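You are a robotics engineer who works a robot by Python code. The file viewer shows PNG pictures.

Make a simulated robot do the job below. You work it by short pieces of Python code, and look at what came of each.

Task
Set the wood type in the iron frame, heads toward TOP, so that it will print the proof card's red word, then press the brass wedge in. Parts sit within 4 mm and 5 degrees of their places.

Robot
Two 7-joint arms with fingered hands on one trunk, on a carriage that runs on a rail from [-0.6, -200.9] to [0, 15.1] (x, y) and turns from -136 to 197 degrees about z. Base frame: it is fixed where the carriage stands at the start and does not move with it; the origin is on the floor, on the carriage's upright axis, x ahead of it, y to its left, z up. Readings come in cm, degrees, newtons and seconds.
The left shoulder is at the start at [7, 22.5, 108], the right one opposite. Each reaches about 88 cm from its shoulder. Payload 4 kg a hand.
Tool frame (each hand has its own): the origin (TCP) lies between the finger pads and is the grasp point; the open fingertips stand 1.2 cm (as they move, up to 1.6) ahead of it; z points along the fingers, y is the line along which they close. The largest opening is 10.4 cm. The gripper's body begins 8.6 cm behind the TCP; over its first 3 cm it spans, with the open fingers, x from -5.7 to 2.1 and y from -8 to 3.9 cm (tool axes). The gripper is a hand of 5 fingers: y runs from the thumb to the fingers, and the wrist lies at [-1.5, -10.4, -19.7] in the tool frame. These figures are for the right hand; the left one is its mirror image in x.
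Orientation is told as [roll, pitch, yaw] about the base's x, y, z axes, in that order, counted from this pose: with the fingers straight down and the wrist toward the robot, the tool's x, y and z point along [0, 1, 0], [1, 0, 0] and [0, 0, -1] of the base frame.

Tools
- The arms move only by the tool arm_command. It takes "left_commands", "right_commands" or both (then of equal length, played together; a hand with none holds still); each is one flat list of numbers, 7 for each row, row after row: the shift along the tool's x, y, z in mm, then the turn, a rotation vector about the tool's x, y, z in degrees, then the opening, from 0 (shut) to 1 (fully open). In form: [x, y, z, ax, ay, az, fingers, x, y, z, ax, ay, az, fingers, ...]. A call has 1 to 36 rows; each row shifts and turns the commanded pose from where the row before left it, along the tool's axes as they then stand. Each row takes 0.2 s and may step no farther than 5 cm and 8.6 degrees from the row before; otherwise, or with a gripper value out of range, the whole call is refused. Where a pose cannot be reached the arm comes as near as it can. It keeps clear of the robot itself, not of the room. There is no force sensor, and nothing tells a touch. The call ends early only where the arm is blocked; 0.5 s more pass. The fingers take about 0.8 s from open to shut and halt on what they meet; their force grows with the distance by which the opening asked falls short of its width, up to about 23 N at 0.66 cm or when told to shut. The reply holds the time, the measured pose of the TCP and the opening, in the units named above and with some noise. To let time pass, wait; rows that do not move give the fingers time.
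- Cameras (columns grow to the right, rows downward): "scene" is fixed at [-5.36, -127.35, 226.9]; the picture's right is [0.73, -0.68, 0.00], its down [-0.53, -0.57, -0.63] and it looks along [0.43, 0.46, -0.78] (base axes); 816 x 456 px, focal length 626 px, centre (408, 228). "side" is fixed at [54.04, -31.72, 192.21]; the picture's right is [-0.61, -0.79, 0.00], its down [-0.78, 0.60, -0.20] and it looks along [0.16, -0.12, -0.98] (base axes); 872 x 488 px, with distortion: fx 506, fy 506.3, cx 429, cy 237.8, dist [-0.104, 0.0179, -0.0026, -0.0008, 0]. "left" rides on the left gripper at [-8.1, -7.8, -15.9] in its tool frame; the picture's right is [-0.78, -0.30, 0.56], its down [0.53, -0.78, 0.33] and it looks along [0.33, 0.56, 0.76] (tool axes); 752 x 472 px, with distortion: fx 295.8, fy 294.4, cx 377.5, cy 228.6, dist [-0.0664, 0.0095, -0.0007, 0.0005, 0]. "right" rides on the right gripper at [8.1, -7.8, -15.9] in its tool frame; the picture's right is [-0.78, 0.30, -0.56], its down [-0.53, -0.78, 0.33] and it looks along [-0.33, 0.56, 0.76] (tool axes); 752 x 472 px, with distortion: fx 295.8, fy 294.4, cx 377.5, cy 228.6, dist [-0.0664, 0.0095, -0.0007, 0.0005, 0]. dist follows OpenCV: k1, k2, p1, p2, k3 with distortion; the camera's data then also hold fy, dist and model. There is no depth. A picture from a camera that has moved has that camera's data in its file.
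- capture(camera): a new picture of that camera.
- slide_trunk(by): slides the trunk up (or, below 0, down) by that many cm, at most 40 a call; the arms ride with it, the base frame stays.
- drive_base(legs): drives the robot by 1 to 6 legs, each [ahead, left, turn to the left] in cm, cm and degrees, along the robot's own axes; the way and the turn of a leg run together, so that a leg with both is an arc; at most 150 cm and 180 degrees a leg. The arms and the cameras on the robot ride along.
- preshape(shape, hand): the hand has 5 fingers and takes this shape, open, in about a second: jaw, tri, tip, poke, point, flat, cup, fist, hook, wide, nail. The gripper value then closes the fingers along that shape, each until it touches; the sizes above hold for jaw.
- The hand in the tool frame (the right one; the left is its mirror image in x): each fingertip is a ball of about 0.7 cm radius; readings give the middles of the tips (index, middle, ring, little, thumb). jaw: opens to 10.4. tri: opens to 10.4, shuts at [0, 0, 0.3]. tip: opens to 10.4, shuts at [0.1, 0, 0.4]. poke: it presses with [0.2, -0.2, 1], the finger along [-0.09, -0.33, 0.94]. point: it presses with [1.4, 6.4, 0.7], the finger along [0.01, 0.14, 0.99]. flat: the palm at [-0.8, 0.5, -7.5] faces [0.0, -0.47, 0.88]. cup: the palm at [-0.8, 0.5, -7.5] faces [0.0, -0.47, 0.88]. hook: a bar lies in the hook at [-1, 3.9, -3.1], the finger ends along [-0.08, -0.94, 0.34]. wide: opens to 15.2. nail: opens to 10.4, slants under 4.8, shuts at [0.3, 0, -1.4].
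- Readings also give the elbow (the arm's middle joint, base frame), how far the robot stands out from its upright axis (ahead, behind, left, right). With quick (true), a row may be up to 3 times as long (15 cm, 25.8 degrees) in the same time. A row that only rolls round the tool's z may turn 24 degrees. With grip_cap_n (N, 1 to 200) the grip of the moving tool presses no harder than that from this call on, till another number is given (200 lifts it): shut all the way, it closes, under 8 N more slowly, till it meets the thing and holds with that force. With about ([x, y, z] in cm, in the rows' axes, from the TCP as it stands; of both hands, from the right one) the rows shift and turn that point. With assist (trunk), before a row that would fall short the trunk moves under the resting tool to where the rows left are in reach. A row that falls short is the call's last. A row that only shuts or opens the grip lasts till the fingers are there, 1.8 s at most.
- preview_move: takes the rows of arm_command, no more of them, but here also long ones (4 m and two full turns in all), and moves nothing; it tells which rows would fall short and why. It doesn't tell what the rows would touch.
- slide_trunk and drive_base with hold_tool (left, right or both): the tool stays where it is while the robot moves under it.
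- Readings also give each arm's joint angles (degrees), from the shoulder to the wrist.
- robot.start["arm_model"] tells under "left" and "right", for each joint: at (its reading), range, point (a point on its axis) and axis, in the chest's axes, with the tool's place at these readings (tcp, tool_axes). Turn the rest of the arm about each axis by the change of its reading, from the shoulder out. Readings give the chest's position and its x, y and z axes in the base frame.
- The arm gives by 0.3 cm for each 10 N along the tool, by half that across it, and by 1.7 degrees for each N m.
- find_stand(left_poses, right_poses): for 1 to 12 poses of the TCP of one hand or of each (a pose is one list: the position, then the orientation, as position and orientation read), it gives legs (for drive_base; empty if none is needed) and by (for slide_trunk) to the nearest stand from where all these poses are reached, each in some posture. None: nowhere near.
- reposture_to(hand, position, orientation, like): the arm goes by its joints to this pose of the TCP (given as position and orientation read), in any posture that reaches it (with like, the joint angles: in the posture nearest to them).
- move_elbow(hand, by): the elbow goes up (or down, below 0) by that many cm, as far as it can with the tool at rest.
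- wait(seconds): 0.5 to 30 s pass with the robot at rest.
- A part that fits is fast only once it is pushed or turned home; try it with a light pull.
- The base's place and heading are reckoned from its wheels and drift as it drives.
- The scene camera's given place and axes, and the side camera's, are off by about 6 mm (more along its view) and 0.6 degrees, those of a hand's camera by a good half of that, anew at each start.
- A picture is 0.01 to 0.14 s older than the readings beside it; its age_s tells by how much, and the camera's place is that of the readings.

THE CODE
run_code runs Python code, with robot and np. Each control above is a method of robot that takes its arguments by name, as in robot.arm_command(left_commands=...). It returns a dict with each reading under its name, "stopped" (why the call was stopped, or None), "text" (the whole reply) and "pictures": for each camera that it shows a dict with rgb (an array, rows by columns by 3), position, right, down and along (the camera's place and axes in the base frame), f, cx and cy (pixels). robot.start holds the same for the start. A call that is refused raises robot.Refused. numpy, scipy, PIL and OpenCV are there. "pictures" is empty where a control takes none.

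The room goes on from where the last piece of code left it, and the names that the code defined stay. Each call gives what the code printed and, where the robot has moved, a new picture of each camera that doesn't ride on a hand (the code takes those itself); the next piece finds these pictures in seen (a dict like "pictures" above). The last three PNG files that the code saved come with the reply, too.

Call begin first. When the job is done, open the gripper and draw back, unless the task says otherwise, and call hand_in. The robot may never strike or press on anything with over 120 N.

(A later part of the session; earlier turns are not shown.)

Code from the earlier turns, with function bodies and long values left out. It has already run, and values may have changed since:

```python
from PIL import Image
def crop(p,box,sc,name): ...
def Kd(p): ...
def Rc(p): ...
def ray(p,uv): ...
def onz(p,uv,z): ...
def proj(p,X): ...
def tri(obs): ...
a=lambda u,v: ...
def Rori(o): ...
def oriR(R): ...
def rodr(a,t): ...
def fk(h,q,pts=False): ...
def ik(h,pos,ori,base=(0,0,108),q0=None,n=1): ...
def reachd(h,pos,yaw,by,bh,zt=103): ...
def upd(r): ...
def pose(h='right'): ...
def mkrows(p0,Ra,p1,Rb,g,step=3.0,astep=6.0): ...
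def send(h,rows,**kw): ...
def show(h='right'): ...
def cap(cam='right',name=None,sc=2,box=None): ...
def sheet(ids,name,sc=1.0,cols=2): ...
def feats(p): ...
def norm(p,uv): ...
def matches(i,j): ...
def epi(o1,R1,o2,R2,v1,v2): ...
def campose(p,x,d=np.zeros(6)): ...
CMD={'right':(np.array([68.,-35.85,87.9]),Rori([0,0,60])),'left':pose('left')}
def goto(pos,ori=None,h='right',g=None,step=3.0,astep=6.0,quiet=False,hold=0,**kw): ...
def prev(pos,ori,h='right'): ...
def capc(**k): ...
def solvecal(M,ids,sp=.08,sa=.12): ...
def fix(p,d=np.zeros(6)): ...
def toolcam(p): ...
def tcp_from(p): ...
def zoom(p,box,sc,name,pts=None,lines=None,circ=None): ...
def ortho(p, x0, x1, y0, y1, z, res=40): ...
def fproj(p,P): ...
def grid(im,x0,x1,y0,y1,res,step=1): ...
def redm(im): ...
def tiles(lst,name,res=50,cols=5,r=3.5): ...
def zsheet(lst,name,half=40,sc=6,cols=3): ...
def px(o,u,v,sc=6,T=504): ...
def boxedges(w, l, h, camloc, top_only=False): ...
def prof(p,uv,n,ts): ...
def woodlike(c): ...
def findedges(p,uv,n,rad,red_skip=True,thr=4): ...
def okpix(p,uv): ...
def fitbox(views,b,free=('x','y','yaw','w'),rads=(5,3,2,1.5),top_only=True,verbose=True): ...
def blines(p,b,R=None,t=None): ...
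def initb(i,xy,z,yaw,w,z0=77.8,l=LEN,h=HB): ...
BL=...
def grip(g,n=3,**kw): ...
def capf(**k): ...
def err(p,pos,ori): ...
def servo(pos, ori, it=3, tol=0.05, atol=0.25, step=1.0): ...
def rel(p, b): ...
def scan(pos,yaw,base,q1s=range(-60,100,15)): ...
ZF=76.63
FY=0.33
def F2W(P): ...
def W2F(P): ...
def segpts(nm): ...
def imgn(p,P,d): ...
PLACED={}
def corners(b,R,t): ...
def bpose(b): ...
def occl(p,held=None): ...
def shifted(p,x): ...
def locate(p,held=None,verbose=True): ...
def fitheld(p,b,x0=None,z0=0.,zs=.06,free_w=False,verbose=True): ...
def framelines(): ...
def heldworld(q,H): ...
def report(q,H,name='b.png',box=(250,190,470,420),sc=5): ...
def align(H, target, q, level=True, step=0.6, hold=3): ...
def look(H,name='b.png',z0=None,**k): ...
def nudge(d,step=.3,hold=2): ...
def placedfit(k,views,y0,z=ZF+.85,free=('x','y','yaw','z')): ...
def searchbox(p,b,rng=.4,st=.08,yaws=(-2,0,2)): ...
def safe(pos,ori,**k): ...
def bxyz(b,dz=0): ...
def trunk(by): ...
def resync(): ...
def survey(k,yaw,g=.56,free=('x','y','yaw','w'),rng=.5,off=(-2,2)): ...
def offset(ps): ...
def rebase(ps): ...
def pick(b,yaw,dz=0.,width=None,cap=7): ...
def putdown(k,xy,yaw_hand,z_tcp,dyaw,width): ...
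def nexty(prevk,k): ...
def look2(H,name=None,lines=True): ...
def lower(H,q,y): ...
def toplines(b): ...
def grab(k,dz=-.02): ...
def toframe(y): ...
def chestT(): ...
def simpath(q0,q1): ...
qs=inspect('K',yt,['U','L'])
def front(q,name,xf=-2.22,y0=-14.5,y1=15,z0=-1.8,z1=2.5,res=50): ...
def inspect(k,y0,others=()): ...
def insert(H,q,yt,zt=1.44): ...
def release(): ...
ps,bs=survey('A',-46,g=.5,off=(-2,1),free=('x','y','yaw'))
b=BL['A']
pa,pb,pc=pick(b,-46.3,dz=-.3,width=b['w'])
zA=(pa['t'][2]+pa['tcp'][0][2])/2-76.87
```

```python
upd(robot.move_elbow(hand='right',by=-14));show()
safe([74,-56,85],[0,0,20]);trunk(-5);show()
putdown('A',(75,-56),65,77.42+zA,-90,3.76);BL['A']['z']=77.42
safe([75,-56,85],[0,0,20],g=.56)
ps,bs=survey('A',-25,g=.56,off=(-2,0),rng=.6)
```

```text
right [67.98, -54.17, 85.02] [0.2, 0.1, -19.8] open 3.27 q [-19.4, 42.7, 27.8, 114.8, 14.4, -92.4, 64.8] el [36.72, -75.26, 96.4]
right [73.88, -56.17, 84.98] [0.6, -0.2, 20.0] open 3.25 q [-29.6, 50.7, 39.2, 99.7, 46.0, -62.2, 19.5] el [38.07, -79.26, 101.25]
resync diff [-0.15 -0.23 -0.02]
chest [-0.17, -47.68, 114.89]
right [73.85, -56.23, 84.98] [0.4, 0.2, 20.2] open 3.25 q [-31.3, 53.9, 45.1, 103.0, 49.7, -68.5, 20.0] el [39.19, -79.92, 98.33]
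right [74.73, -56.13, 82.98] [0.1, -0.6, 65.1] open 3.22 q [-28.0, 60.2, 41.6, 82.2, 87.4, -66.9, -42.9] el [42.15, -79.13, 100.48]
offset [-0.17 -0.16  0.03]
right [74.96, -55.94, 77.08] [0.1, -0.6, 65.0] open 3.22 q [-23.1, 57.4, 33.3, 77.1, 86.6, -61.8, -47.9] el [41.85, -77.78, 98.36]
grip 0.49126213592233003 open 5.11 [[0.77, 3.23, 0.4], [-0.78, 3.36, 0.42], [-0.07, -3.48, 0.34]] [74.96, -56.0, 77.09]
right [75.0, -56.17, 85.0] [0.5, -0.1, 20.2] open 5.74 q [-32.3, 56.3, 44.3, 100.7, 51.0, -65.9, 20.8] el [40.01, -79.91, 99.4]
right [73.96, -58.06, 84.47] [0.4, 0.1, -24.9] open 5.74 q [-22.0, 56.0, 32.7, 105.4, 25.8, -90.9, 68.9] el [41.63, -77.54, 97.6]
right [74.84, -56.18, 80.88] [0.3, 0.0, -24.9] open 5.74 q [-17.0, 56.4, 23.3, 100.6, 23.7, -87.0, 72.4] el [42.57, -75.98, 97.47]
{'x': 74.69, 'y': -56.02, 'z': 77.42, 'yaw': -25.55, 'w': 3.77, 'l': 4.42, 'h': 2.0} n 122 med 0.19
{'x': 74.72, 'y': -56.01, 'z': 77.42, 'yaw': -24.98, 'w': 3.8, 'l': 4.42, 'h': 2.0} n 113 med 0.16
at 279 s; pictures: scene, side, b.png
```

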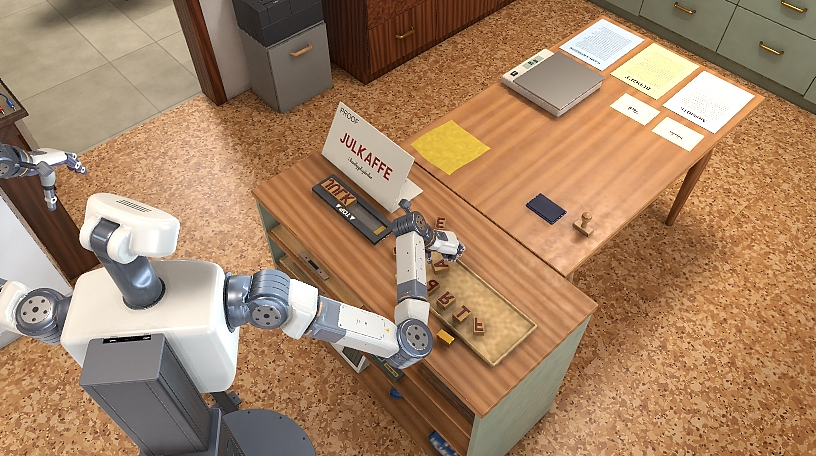

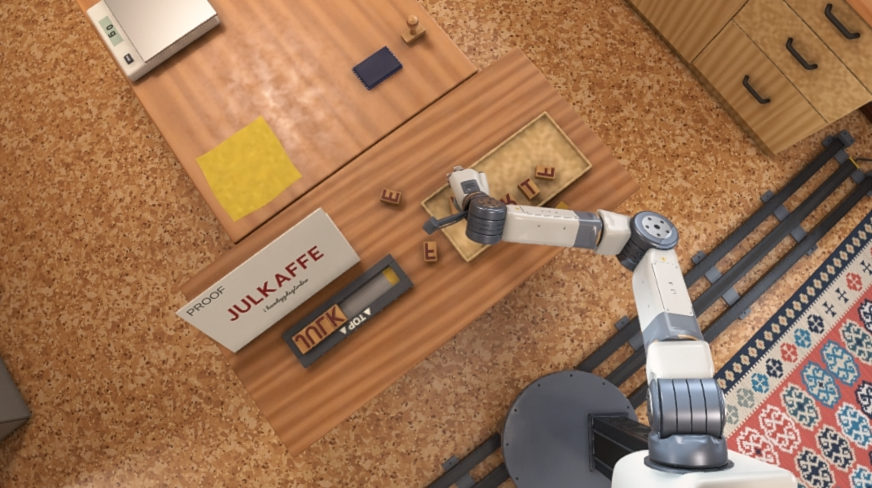

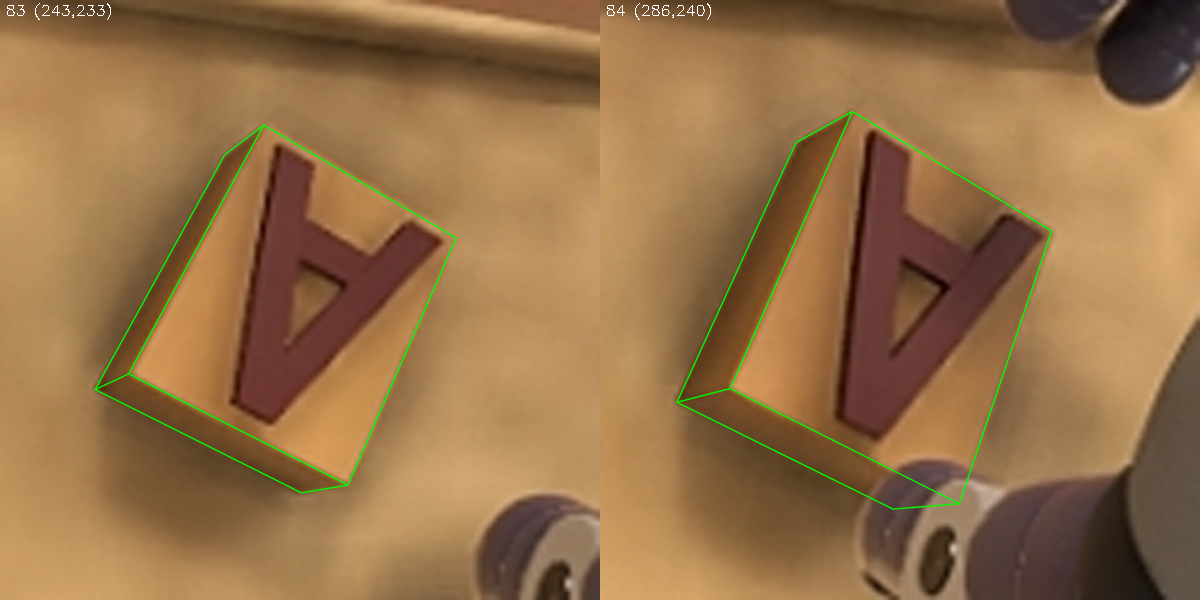

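```python
rebase(ps)
H=grab('A',dz=0.0)
yt=nexty('K','A');print(yt)
toframe(yt-.4)
H,q=look(H)
```

```text
rebase [-0.15 -0.15  0.01] [ 0.37 -0.12  0.01]
at grasp [0.08 0.02 0.2 ] [ 0.1  -0.05  0.15]
grip 0.44854368932038835 open 4.66 [[0.78, 2.93, 0.37], [-0.86, 2.96, 0.37], [0.02, -3.12, 0.28]] [74.79, -56.06, 77.57]
grip 0.0 open 4.08 [[0.92, 2.69, 0.45], [-0.89, 2.63, 0.4], [0.01, -2.89, 0.23]] [74.79, -56.06, 77.57]
opening 4.08
z0 0.1770032584412462
held [-0.06 -0.01  0.07 -0.31  0.05  0.13] n 107 med 0.22
-0.5234602199769836
right [72.99, -49.94, 85.07] [0.1, 0.1, 20.1] open 4.02 q [52.0, 0.6, 76.5, 106.0, -22.5, -91.5, -56.4] el [40.38, -35.68, 94.47]
resync diff [-0.01  0.06  0.07]
right [69.93, -35.98, 83.85] [-0.2, -0.1, 7.9] open 4.02 q [36.3, -9.5, 47.4, 106.1, -28.7, -84.7, -13.2] el [31.57, -36.54, 88.42]
right [70.7, -21.99, 80.31] [0.1, 0.2, 0.5] open 4.07 q [33.5, 4.7, 13.3, 82.3, -24.8, -85.2, 32.9] el [37.08, -41.42, 87.45]
held [-0.11 -0.03 -0.03 -0.89  1.46  0.4 ] n 105 med 0.26
locate [ 0.01 -0.01 -0.04 -0.07 -0.03 -0.08] n 93 med 0.1 tcp [ 70.76 -21.86  80.23] [0.09 0.25 0.46]
block top(F) [-0.14 -1.09  3.63] bottom(F) [-0.12 -1.03  1.63] ori [ 1.55 -0.64 -0.28]
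at 294 s; pictures: scene, side, a.png, b.png
```

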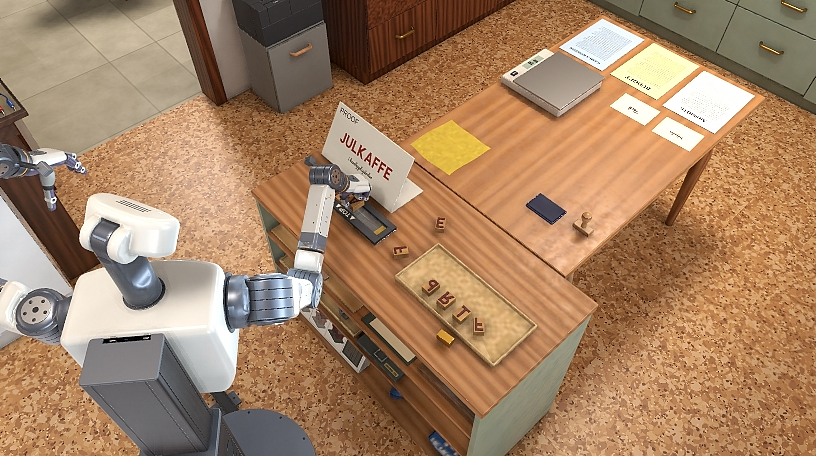

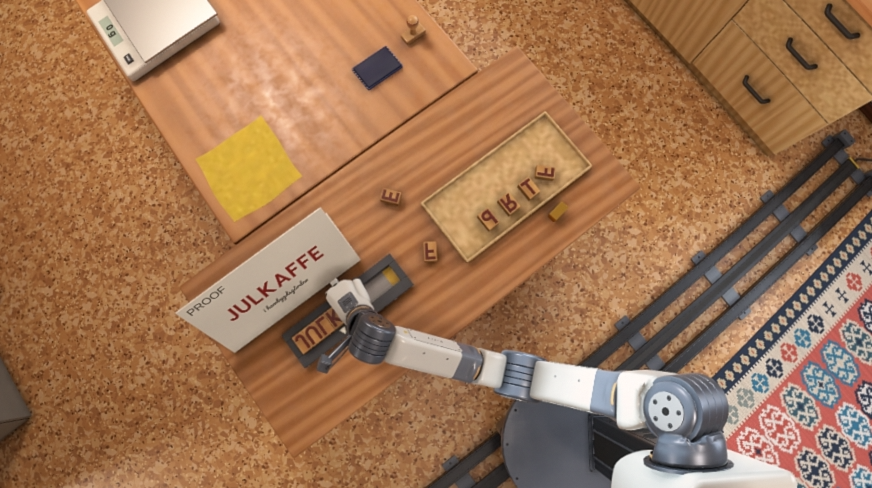

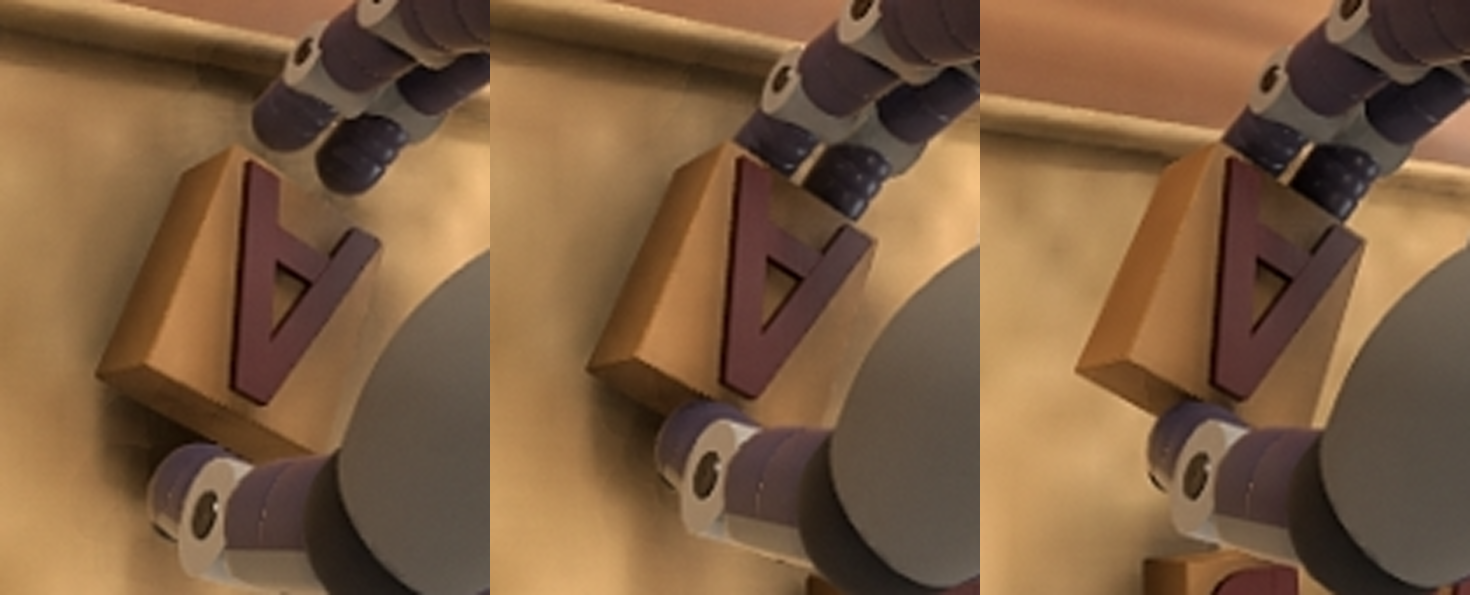

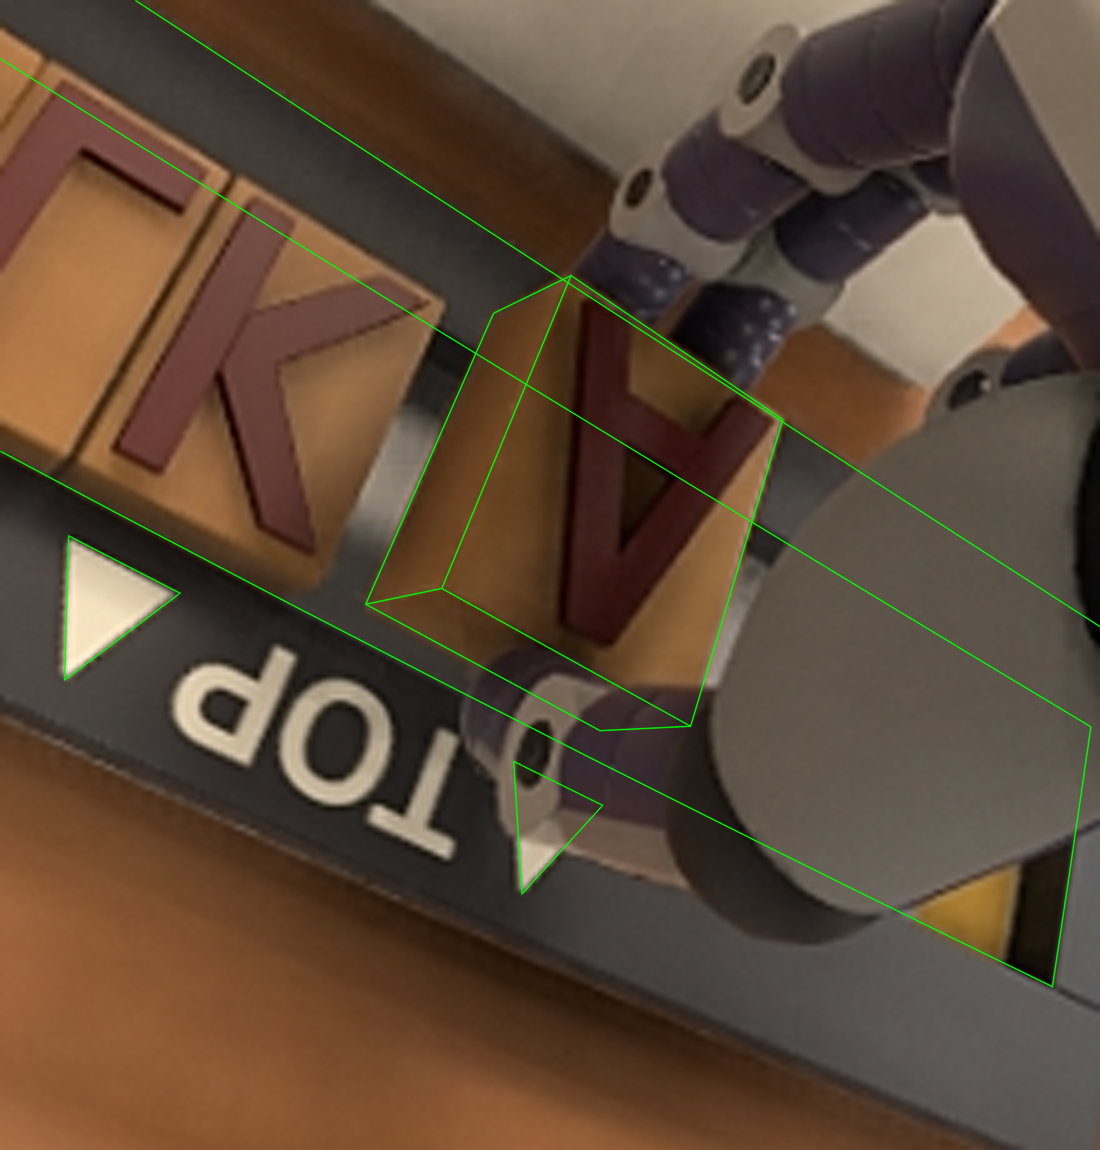

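```python
H=fitheld(q,H['b'],x0=H['x'],z0=-.03);H['z0']=-.03
q=lower(H,q,yt-.28)
q=insert(H,q,yt+.05)
release()
qs=inspect('A',yt,['L','K'])
```

```text
held [-0.1  -0.04 -0.06 -0.7   1.7   0.49] n 105 med 0.24
locate [ 0.01 -0.1  -0.02 -0.02 -0.02 -0.01] n 95 med 0.09 tcp [ 70.94 -21.58  79.83] [-1.38  0.13  0.95]
block top(F) [ 0.03 -0.8   3.26] bottom(F) [ 0.05 -0.79  1.26] ori [ 0.32 -0.58  0.14]
locate [-0.06  0.14 -0.12  0.   -0.05  0.04] n 93 med 0.1 tcp [ 70.93 -21.57  78.86] [-1.34  0.24  0.91]
block top(F) [ 0.02 -0.79  2.29] bottom(F) [ 0.03 -0.78  0.29] ori [ 0.36 -0.47  0.1 ]
block top(F) [ 0.02 -0.79  2.29] bottom(F) [ 0.03 -0.78  0.29] ori [ 0.36 -0.47  0.1 ]
held [-0.08 -0.04 -0.03 -0.82 -0.38  0.8 ] n 100 med 0.39
locate [-0.05 -0.05  0.05 -0.05 -0.04  0.04] n 88 med 0.1 tcp [ 70.95 -21.58  78.07] [-1.37  0.14  0.91]
block top(F) [ 0.03 -0.8   1.5 ] bottom(F) [ 0.05 -0.79 -0.5 ] ori [ 0.33 -0.57  0.1 ]
locate [-0.01 -0.09 -0.02 -0.09 -0.05  0.02] n 87 med 0.1 tcp [ 70.89 -21.34  78.04] [-1.31  0.18  0.92]
block top(F) [-0.02 -0.56  1.47] bottom(F) [ 0.   -0.55 -0.53] ori [ 0.39 -0.52  0.11]
grip 0.53 open 5.68 [[0.93, 3.51, 0.37], [-0.89, 3.53, 0.43], [0.01, -3.56, 0.23]] [70.78, -21.22, 78.07]
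locate [-0.1  -0.08 -0.1   0.02  0.   -0.08] n 145 med 0.09 tcp [ 69.06 -24.18  83.88] [-0.08  0.09  0.11]
locate [-0.04  0.07  0.03  0.07  0.04  0.03] n 198 med 0.1 tcp [ 71.97 -30.33  85.13] [-0.07  0.19 15.18]
{'x': 70.85, 'y': -21.43, 'z': 77.45, 'yaw': 0.37, 'w': 3.79, 'l': 4.42, 'h': 2.0} n 124 med 0.34
A in frame [-0.02 -0.55  0.82] 0.04
L [-0.    6.27  0.82] 0.19
K [0.03 3.1  0.82] 0.03
at 303 s; pictures: scene, side, b.png, a.png, c.png
```

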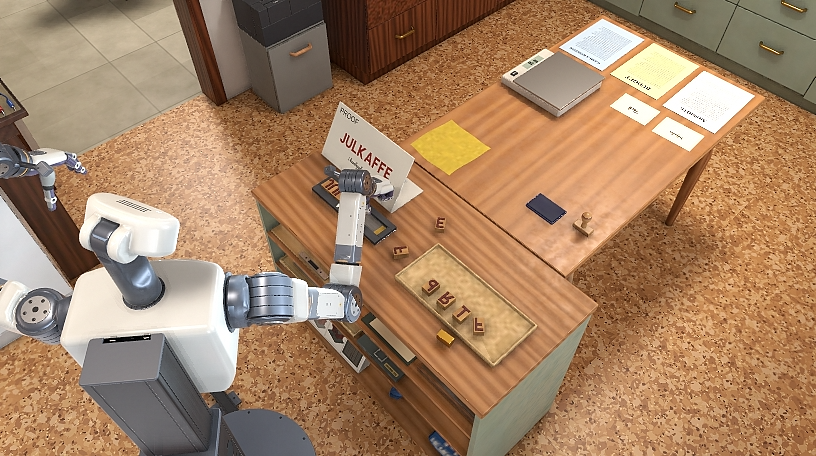

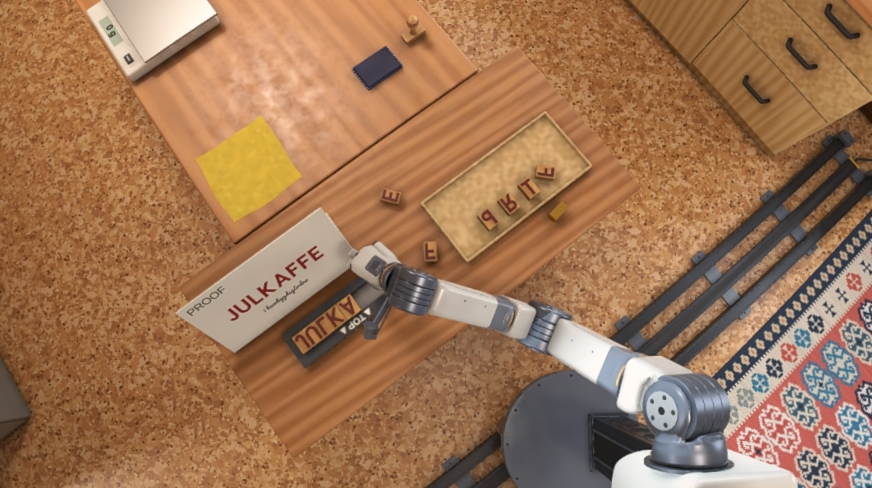

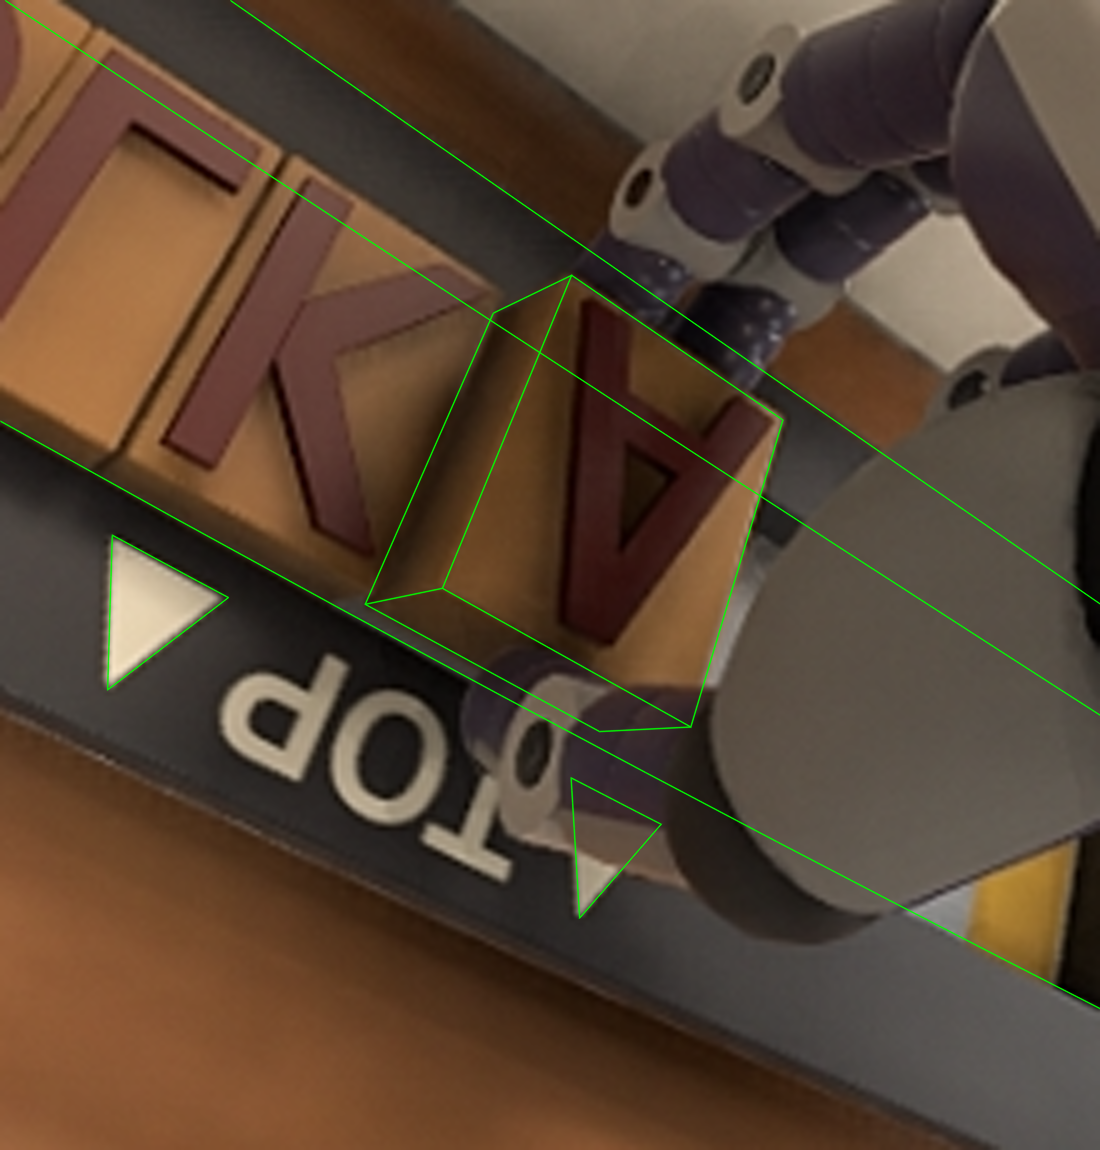

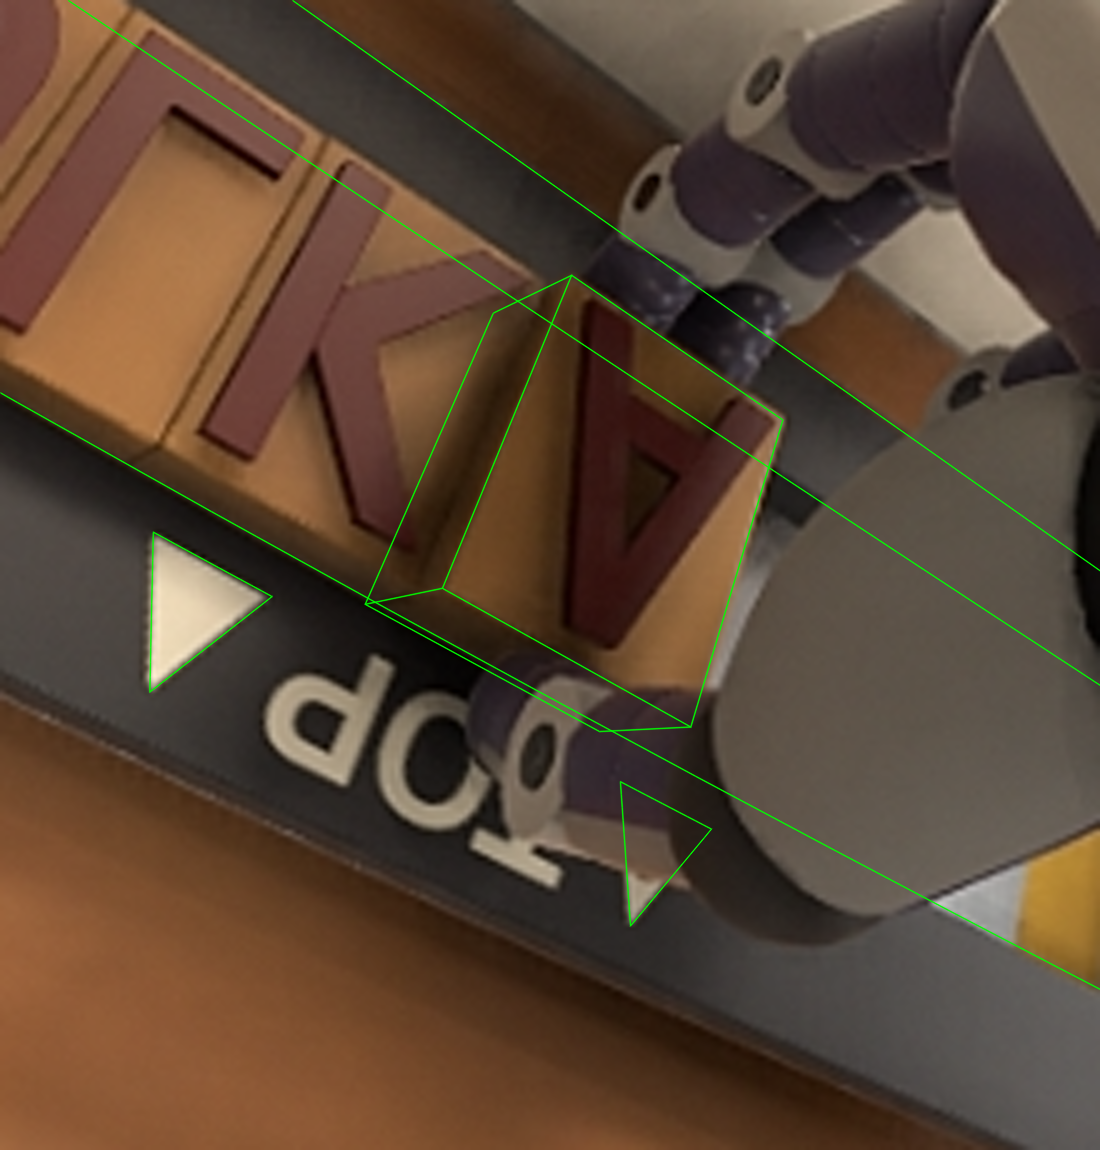

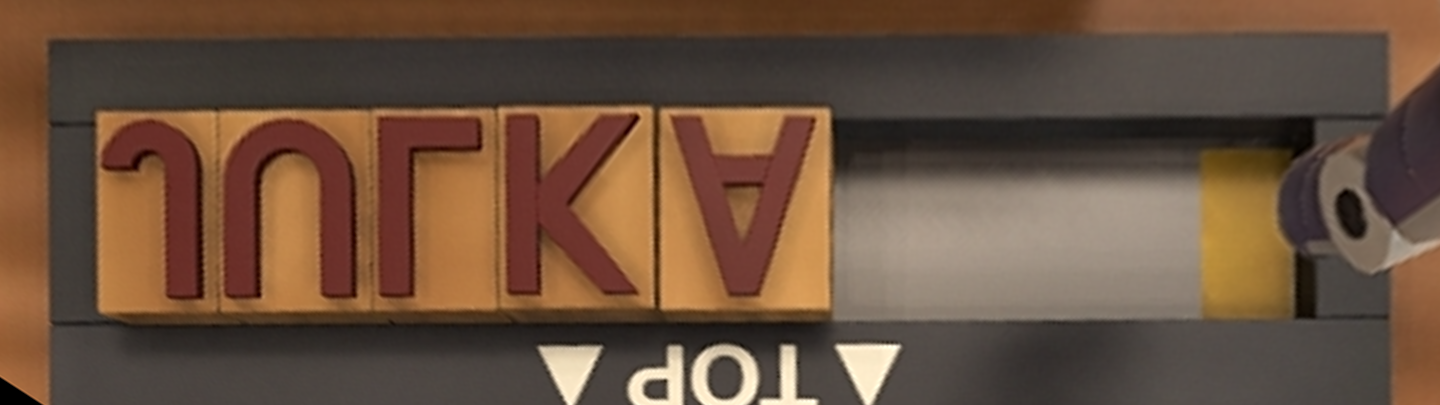

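```python
PLACED['A']['y']-=.08
b=BL['F1'];b.update(l=4.42,z=76.87)
safe([70,-42,85],[0,0,-10],g=.56)
ps,bs=survey('F1',-33.7,off=(-2,0))
```

```text
right [70.0, -42.19, 84.92] [0.3, 0.1, -10.1] open 5.79 q [14.7, 21.7, 23.3, 109.6, -8.3, -101.7, 33.7] el [38.34, -55.91, 85.11]
right [68.77, -45.82, 83.91] [-0.3, 0.0, -33.7] open 5.79 q [15.4, 18.3, 24.1, 108.8, -23.1, -109.2, 47.7] el [37.4, -54.74, 84.41]
right [69.88, -44.09, 80.5] [-0.3, 0.0, -33.6] open 5.79 q [15.5, 16.5, 22.8, 102.9, -24.1, -103.5, 51.1] el [36.23, -53.82, 84.22]
{'x': 69.85, 'y': -43.93, 'z': 76.87, 'yaw': -34.51, 'w': 2.89, 'l': 4.42, 'h': 2.0} n 108 med 0.21
{'x': 70.0, 'y': -43.9, 'z': 76.87, 'yaw': -34.57, 'w': 2.89, 'l': 4.42, 'h': 2.0} n 105 med 0.16
at 307 s; pictures: scene, side, b.png
```

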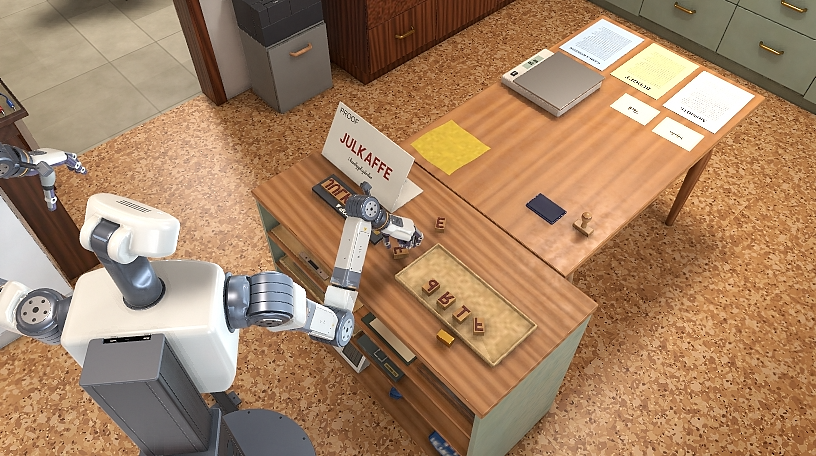

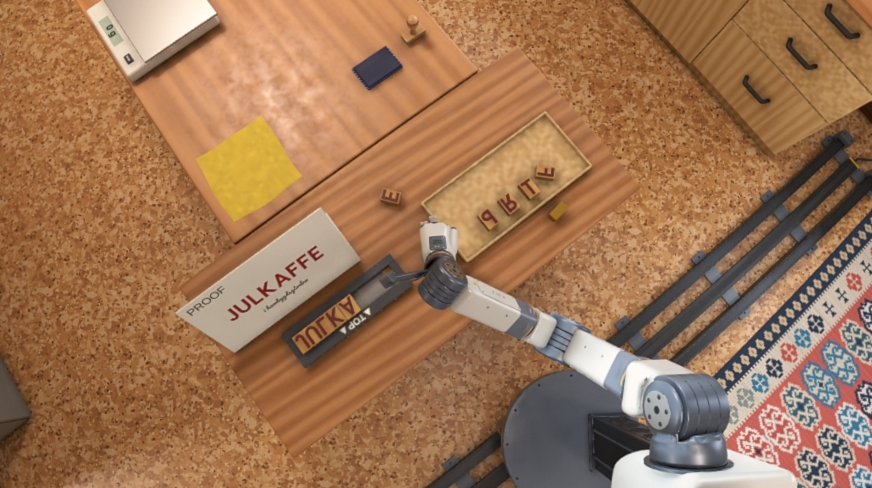

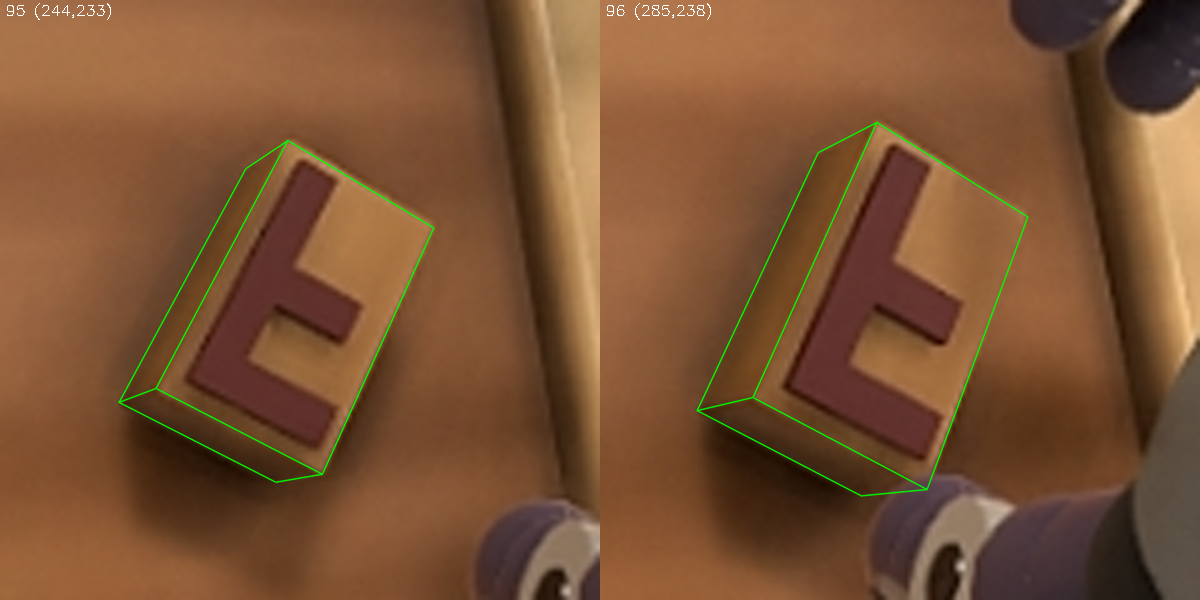

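```python
rebase(ps);BL['F1']['w']=2.87
H=grab('F1',dz=-.05)
yt=nexty('A','F1');print(yt)
def toframe2(y):
    P=F2W([0,y,0])
    safe([P[0],P[1]-2,84],[0,0,FY])
    safe([P[0],P[1],81.5],[0,0,FY],quiet=True)
    safe([P[0],P[1],80.2],[0,0,FY],hold=3)
toframe2(yt-.4)
H,q=look(H)
```

```text
rebase [ 0.11 -0.04  0.03] [-0.19  0.18 -0.06]
at grasp [-0.02  0.04  0.02] [-0.05 -0.18 -0.03]
grip 0.44854368932038835 open 4.72 [[0.84, 3.1, 0.37], [-0.93, 3.14, 0.38], [0.03, -3.12, 0.28]] [69.87, -44.1, 76.85]
grip 0.0 open 4.0 [[0.85, 2.69, 0.35], [-0.82, 2.67, 0.46], [0.05, -2.75, 0.21]] [69.87, -44.1, 76.85]
opening 4.0
z0 -0.0054870002375508875
held [-0.1   0.   -0.03  0.03  2.09 -0.1 ] n 95 med 0.22
-3.955876883818983
right [70.83, -27.3, 83.97] [0.2, 0.0, 0.4] open 4.0 q [28.5, 16.3, 8.2, 93.6, -12.5, -94.8, 35.3] el [40.13, -47.71, 87.42]
right [70.85, -25.35, 80.08] [0.3, 0.0, 0.3] open 4.0 q [27.9, 14.3, 6.8, 87.9, -14.3, -88.8, 38.5] el [38.68, -47.45, 86.99]
held [-0.07 -0.02 -0.04 -0.69  1.27 -0.24] n 95 med 0.19
locate [-0.01 -0.01  0.01 -0.03 -0.02 -0.03] n 114 med 0.11 tcp [ 70.86 -25.32  80.15] [ 0.26 -0.12  0.4 ]
block top(F) [-0.06 -4.51  3.57] bottom(F) [-0.03 -4.45  1.57] ori [ 1.52 -0.81  0.3 ]
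at 317 s; pictures: scene, side, a.png, b.png
```

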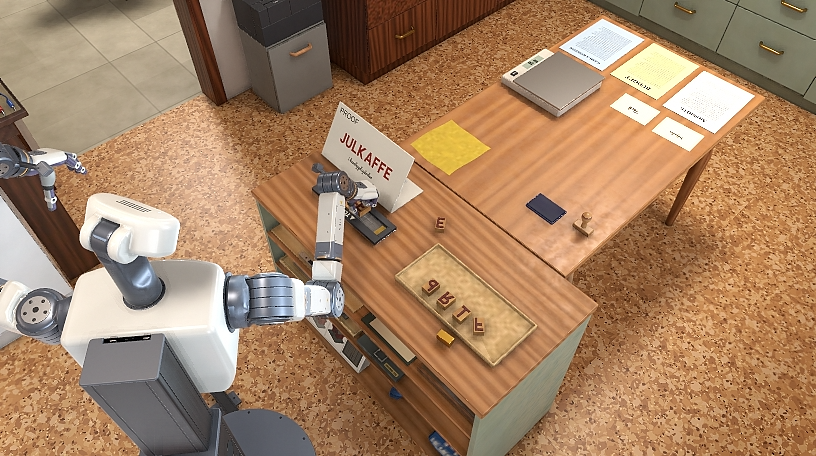

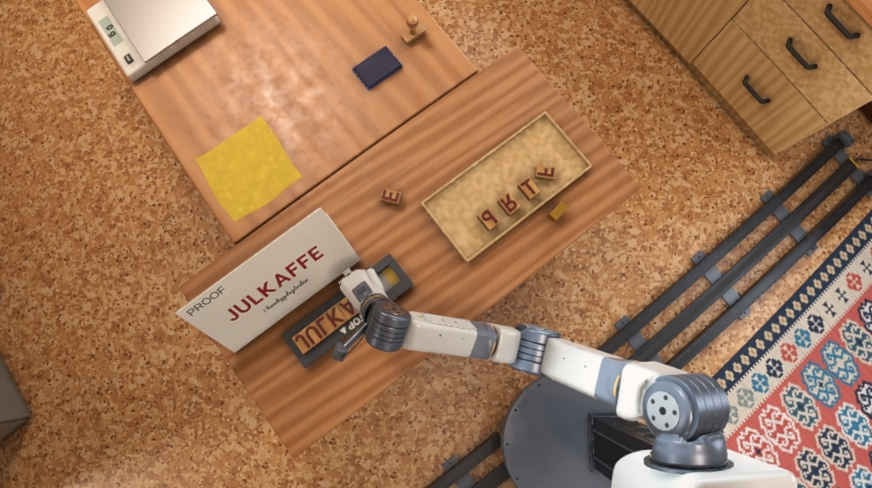

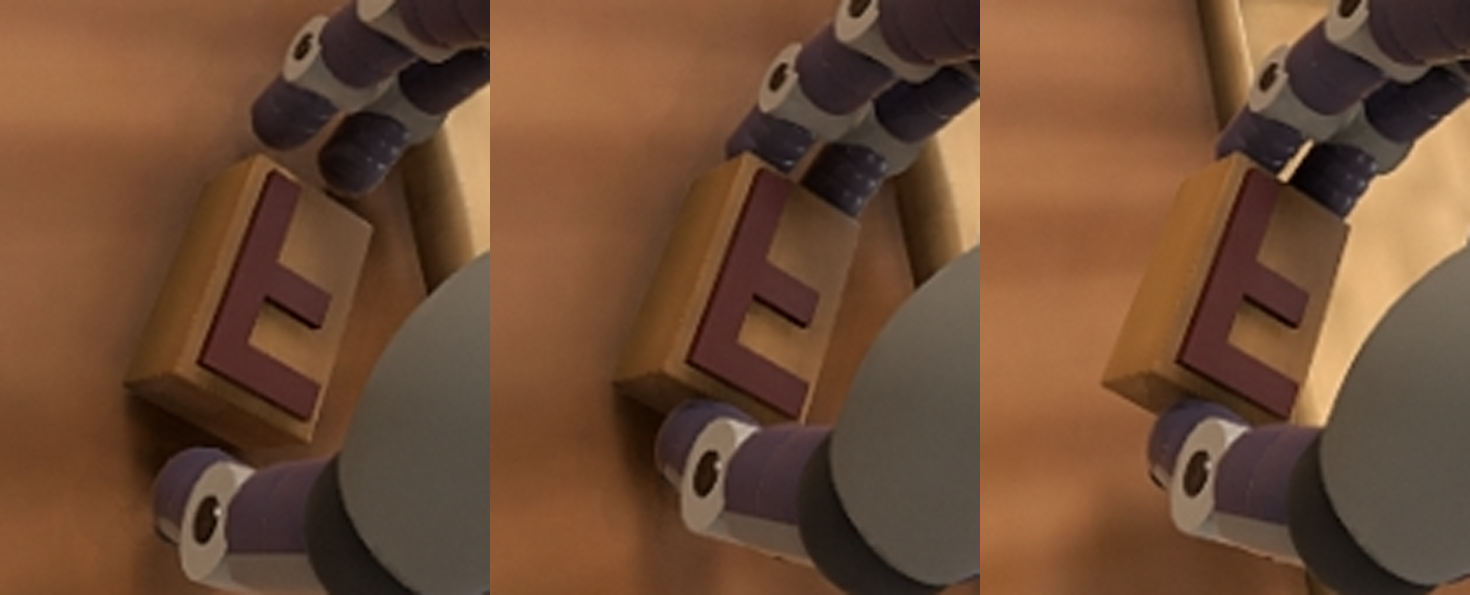

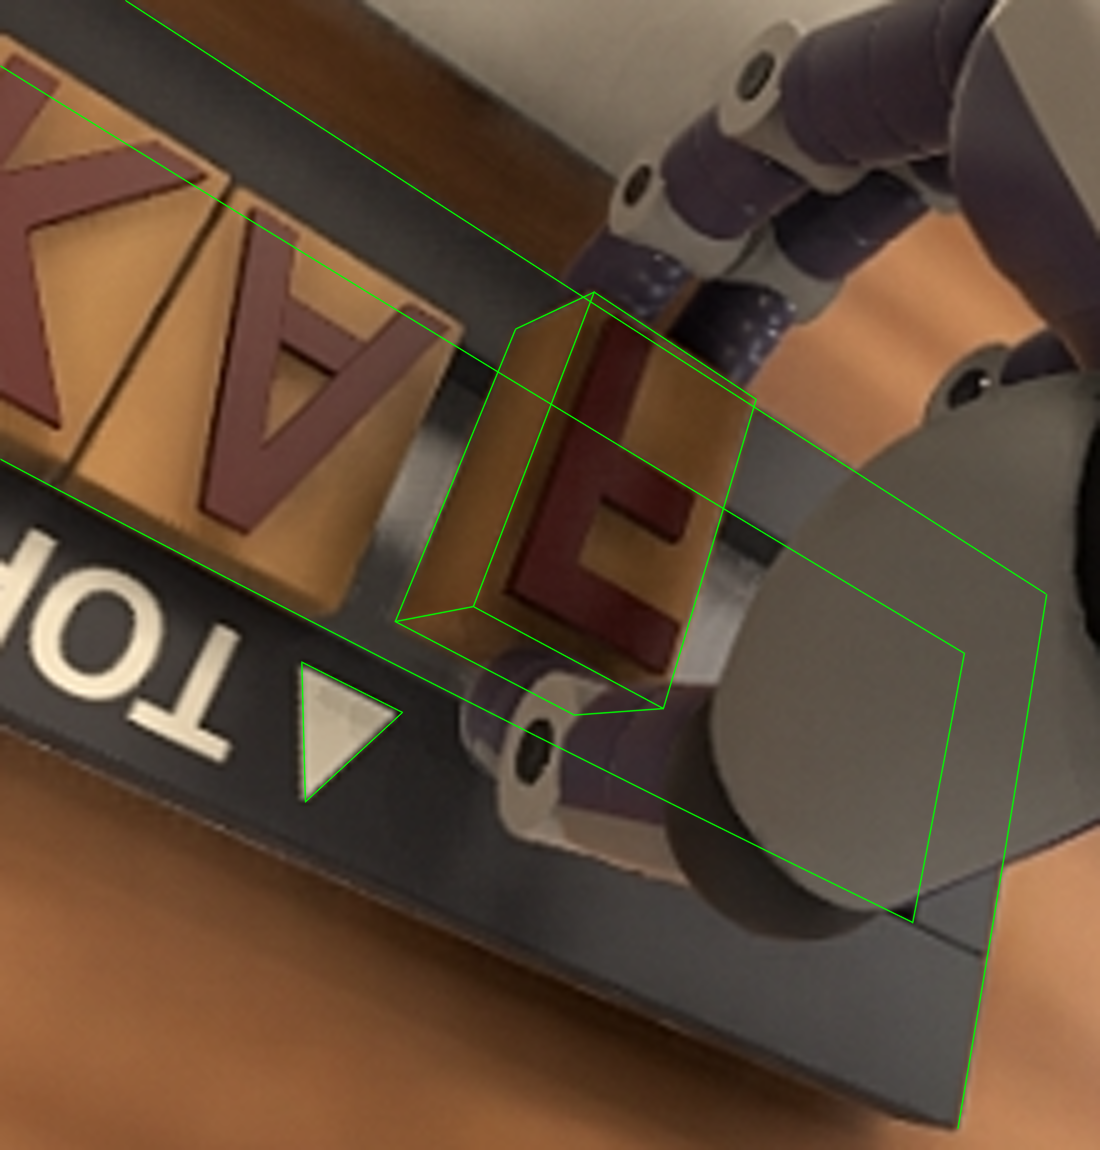

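```python
q=lower(H,q,yt-.3)
q=insert(H,q,yt+.14)
release()
qs=inspect('F1',yt,['K','A'])
```

```text
locate [ 0.06  0.    0.02  0.05 -0.04 -0.04] n 120 med 0.13 tcp [ 70.88 -25.    79.87] [-1.03  0.26  0.39]
block top(F) [-0.04 -4.19  3.29] bottom(F) [-0.02 -4.18  1.29] ori [ 0.23 -0.43  0.3 ]
locate [ 0.02 -0.07 -0.03  0.01 -0.03 -0.01] n 99 med 0.09 tcp [ 70.93 -25.11  78.89] [-1.01  0.34 -0.13]
block top(F) [ 0.01 -4.3   2.3 ] bottom(F) [ 0.02 -4.29  0.3 ] ori [ 0.25 -0.35 -0.22]
block top(F) [ 0.01 -4.3   2.3 ] bottom(F) [ 0.02 -4.29  0.3 ] ori [ 0.25 -0.35 -0.22]
held [-0.09  0.01 -0.02  0.2   1.11 -0.11] n 93 med 0.18
locate [-0.07 -0.06 -0.1  -0.02 -0.03  0.01] n 92 med 0.11 tcp [ 70.89 -25.16  78.16] [-1.01  0.34 -0.14]
block top(F) [-0.03 -4.35  1.57] bottom(F) [-0.01 -4.34 -0.43] ori [ 0.26 -0.35 -0.23]
locate [ 0.   -0.04  0.16 -0.   -0.03  0.01] n 89 med 0.1 tcp [ 70.88 -24.69  78.08] [-1.04  0.22 -0.11]
block top(F) [-0.04 -3.88  1.49] bottom(F) [-0.02 -3.87 -0.51] ori [ 0.23 -0.47 -0.2 ]
grip 0.53 open 5.51 [[0.92, 3.56, 0.35], [-0.82, 3.49, 0.47], [0.02, -3.53, 0.22]] [70.73, -24.57, 78.03]
locate [ 0.07  0.02 -0.02  0.02  0.   -0.01] n 155 med 0.1 tcp [ 68.77 -27.54  84.08] [ 0.22 -0.21  0.35]
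locate [-0.01 -0.05 -0.04  0.11  0.03  0.05] n 194 med 0.09 tcp [ 71.9  -33.57  85.07] [ 0.02 -0.18 15.33]
{'x': 70.87, 'y': -24.81, 'z': 77.45, 'yaw': -1.58, 'w': 2.87, 'l': 4.42, 'h': 2.0} n 113 med 0.46
F1 in frame [-0.02 -3.93  0.82] -1.91
K [-0.01  3.14  0.82] 0.09
A [-0.03 -0.52  0.82] 0.39
at 327 s; pictures: scene, side, b.png, a.png, c.png
```

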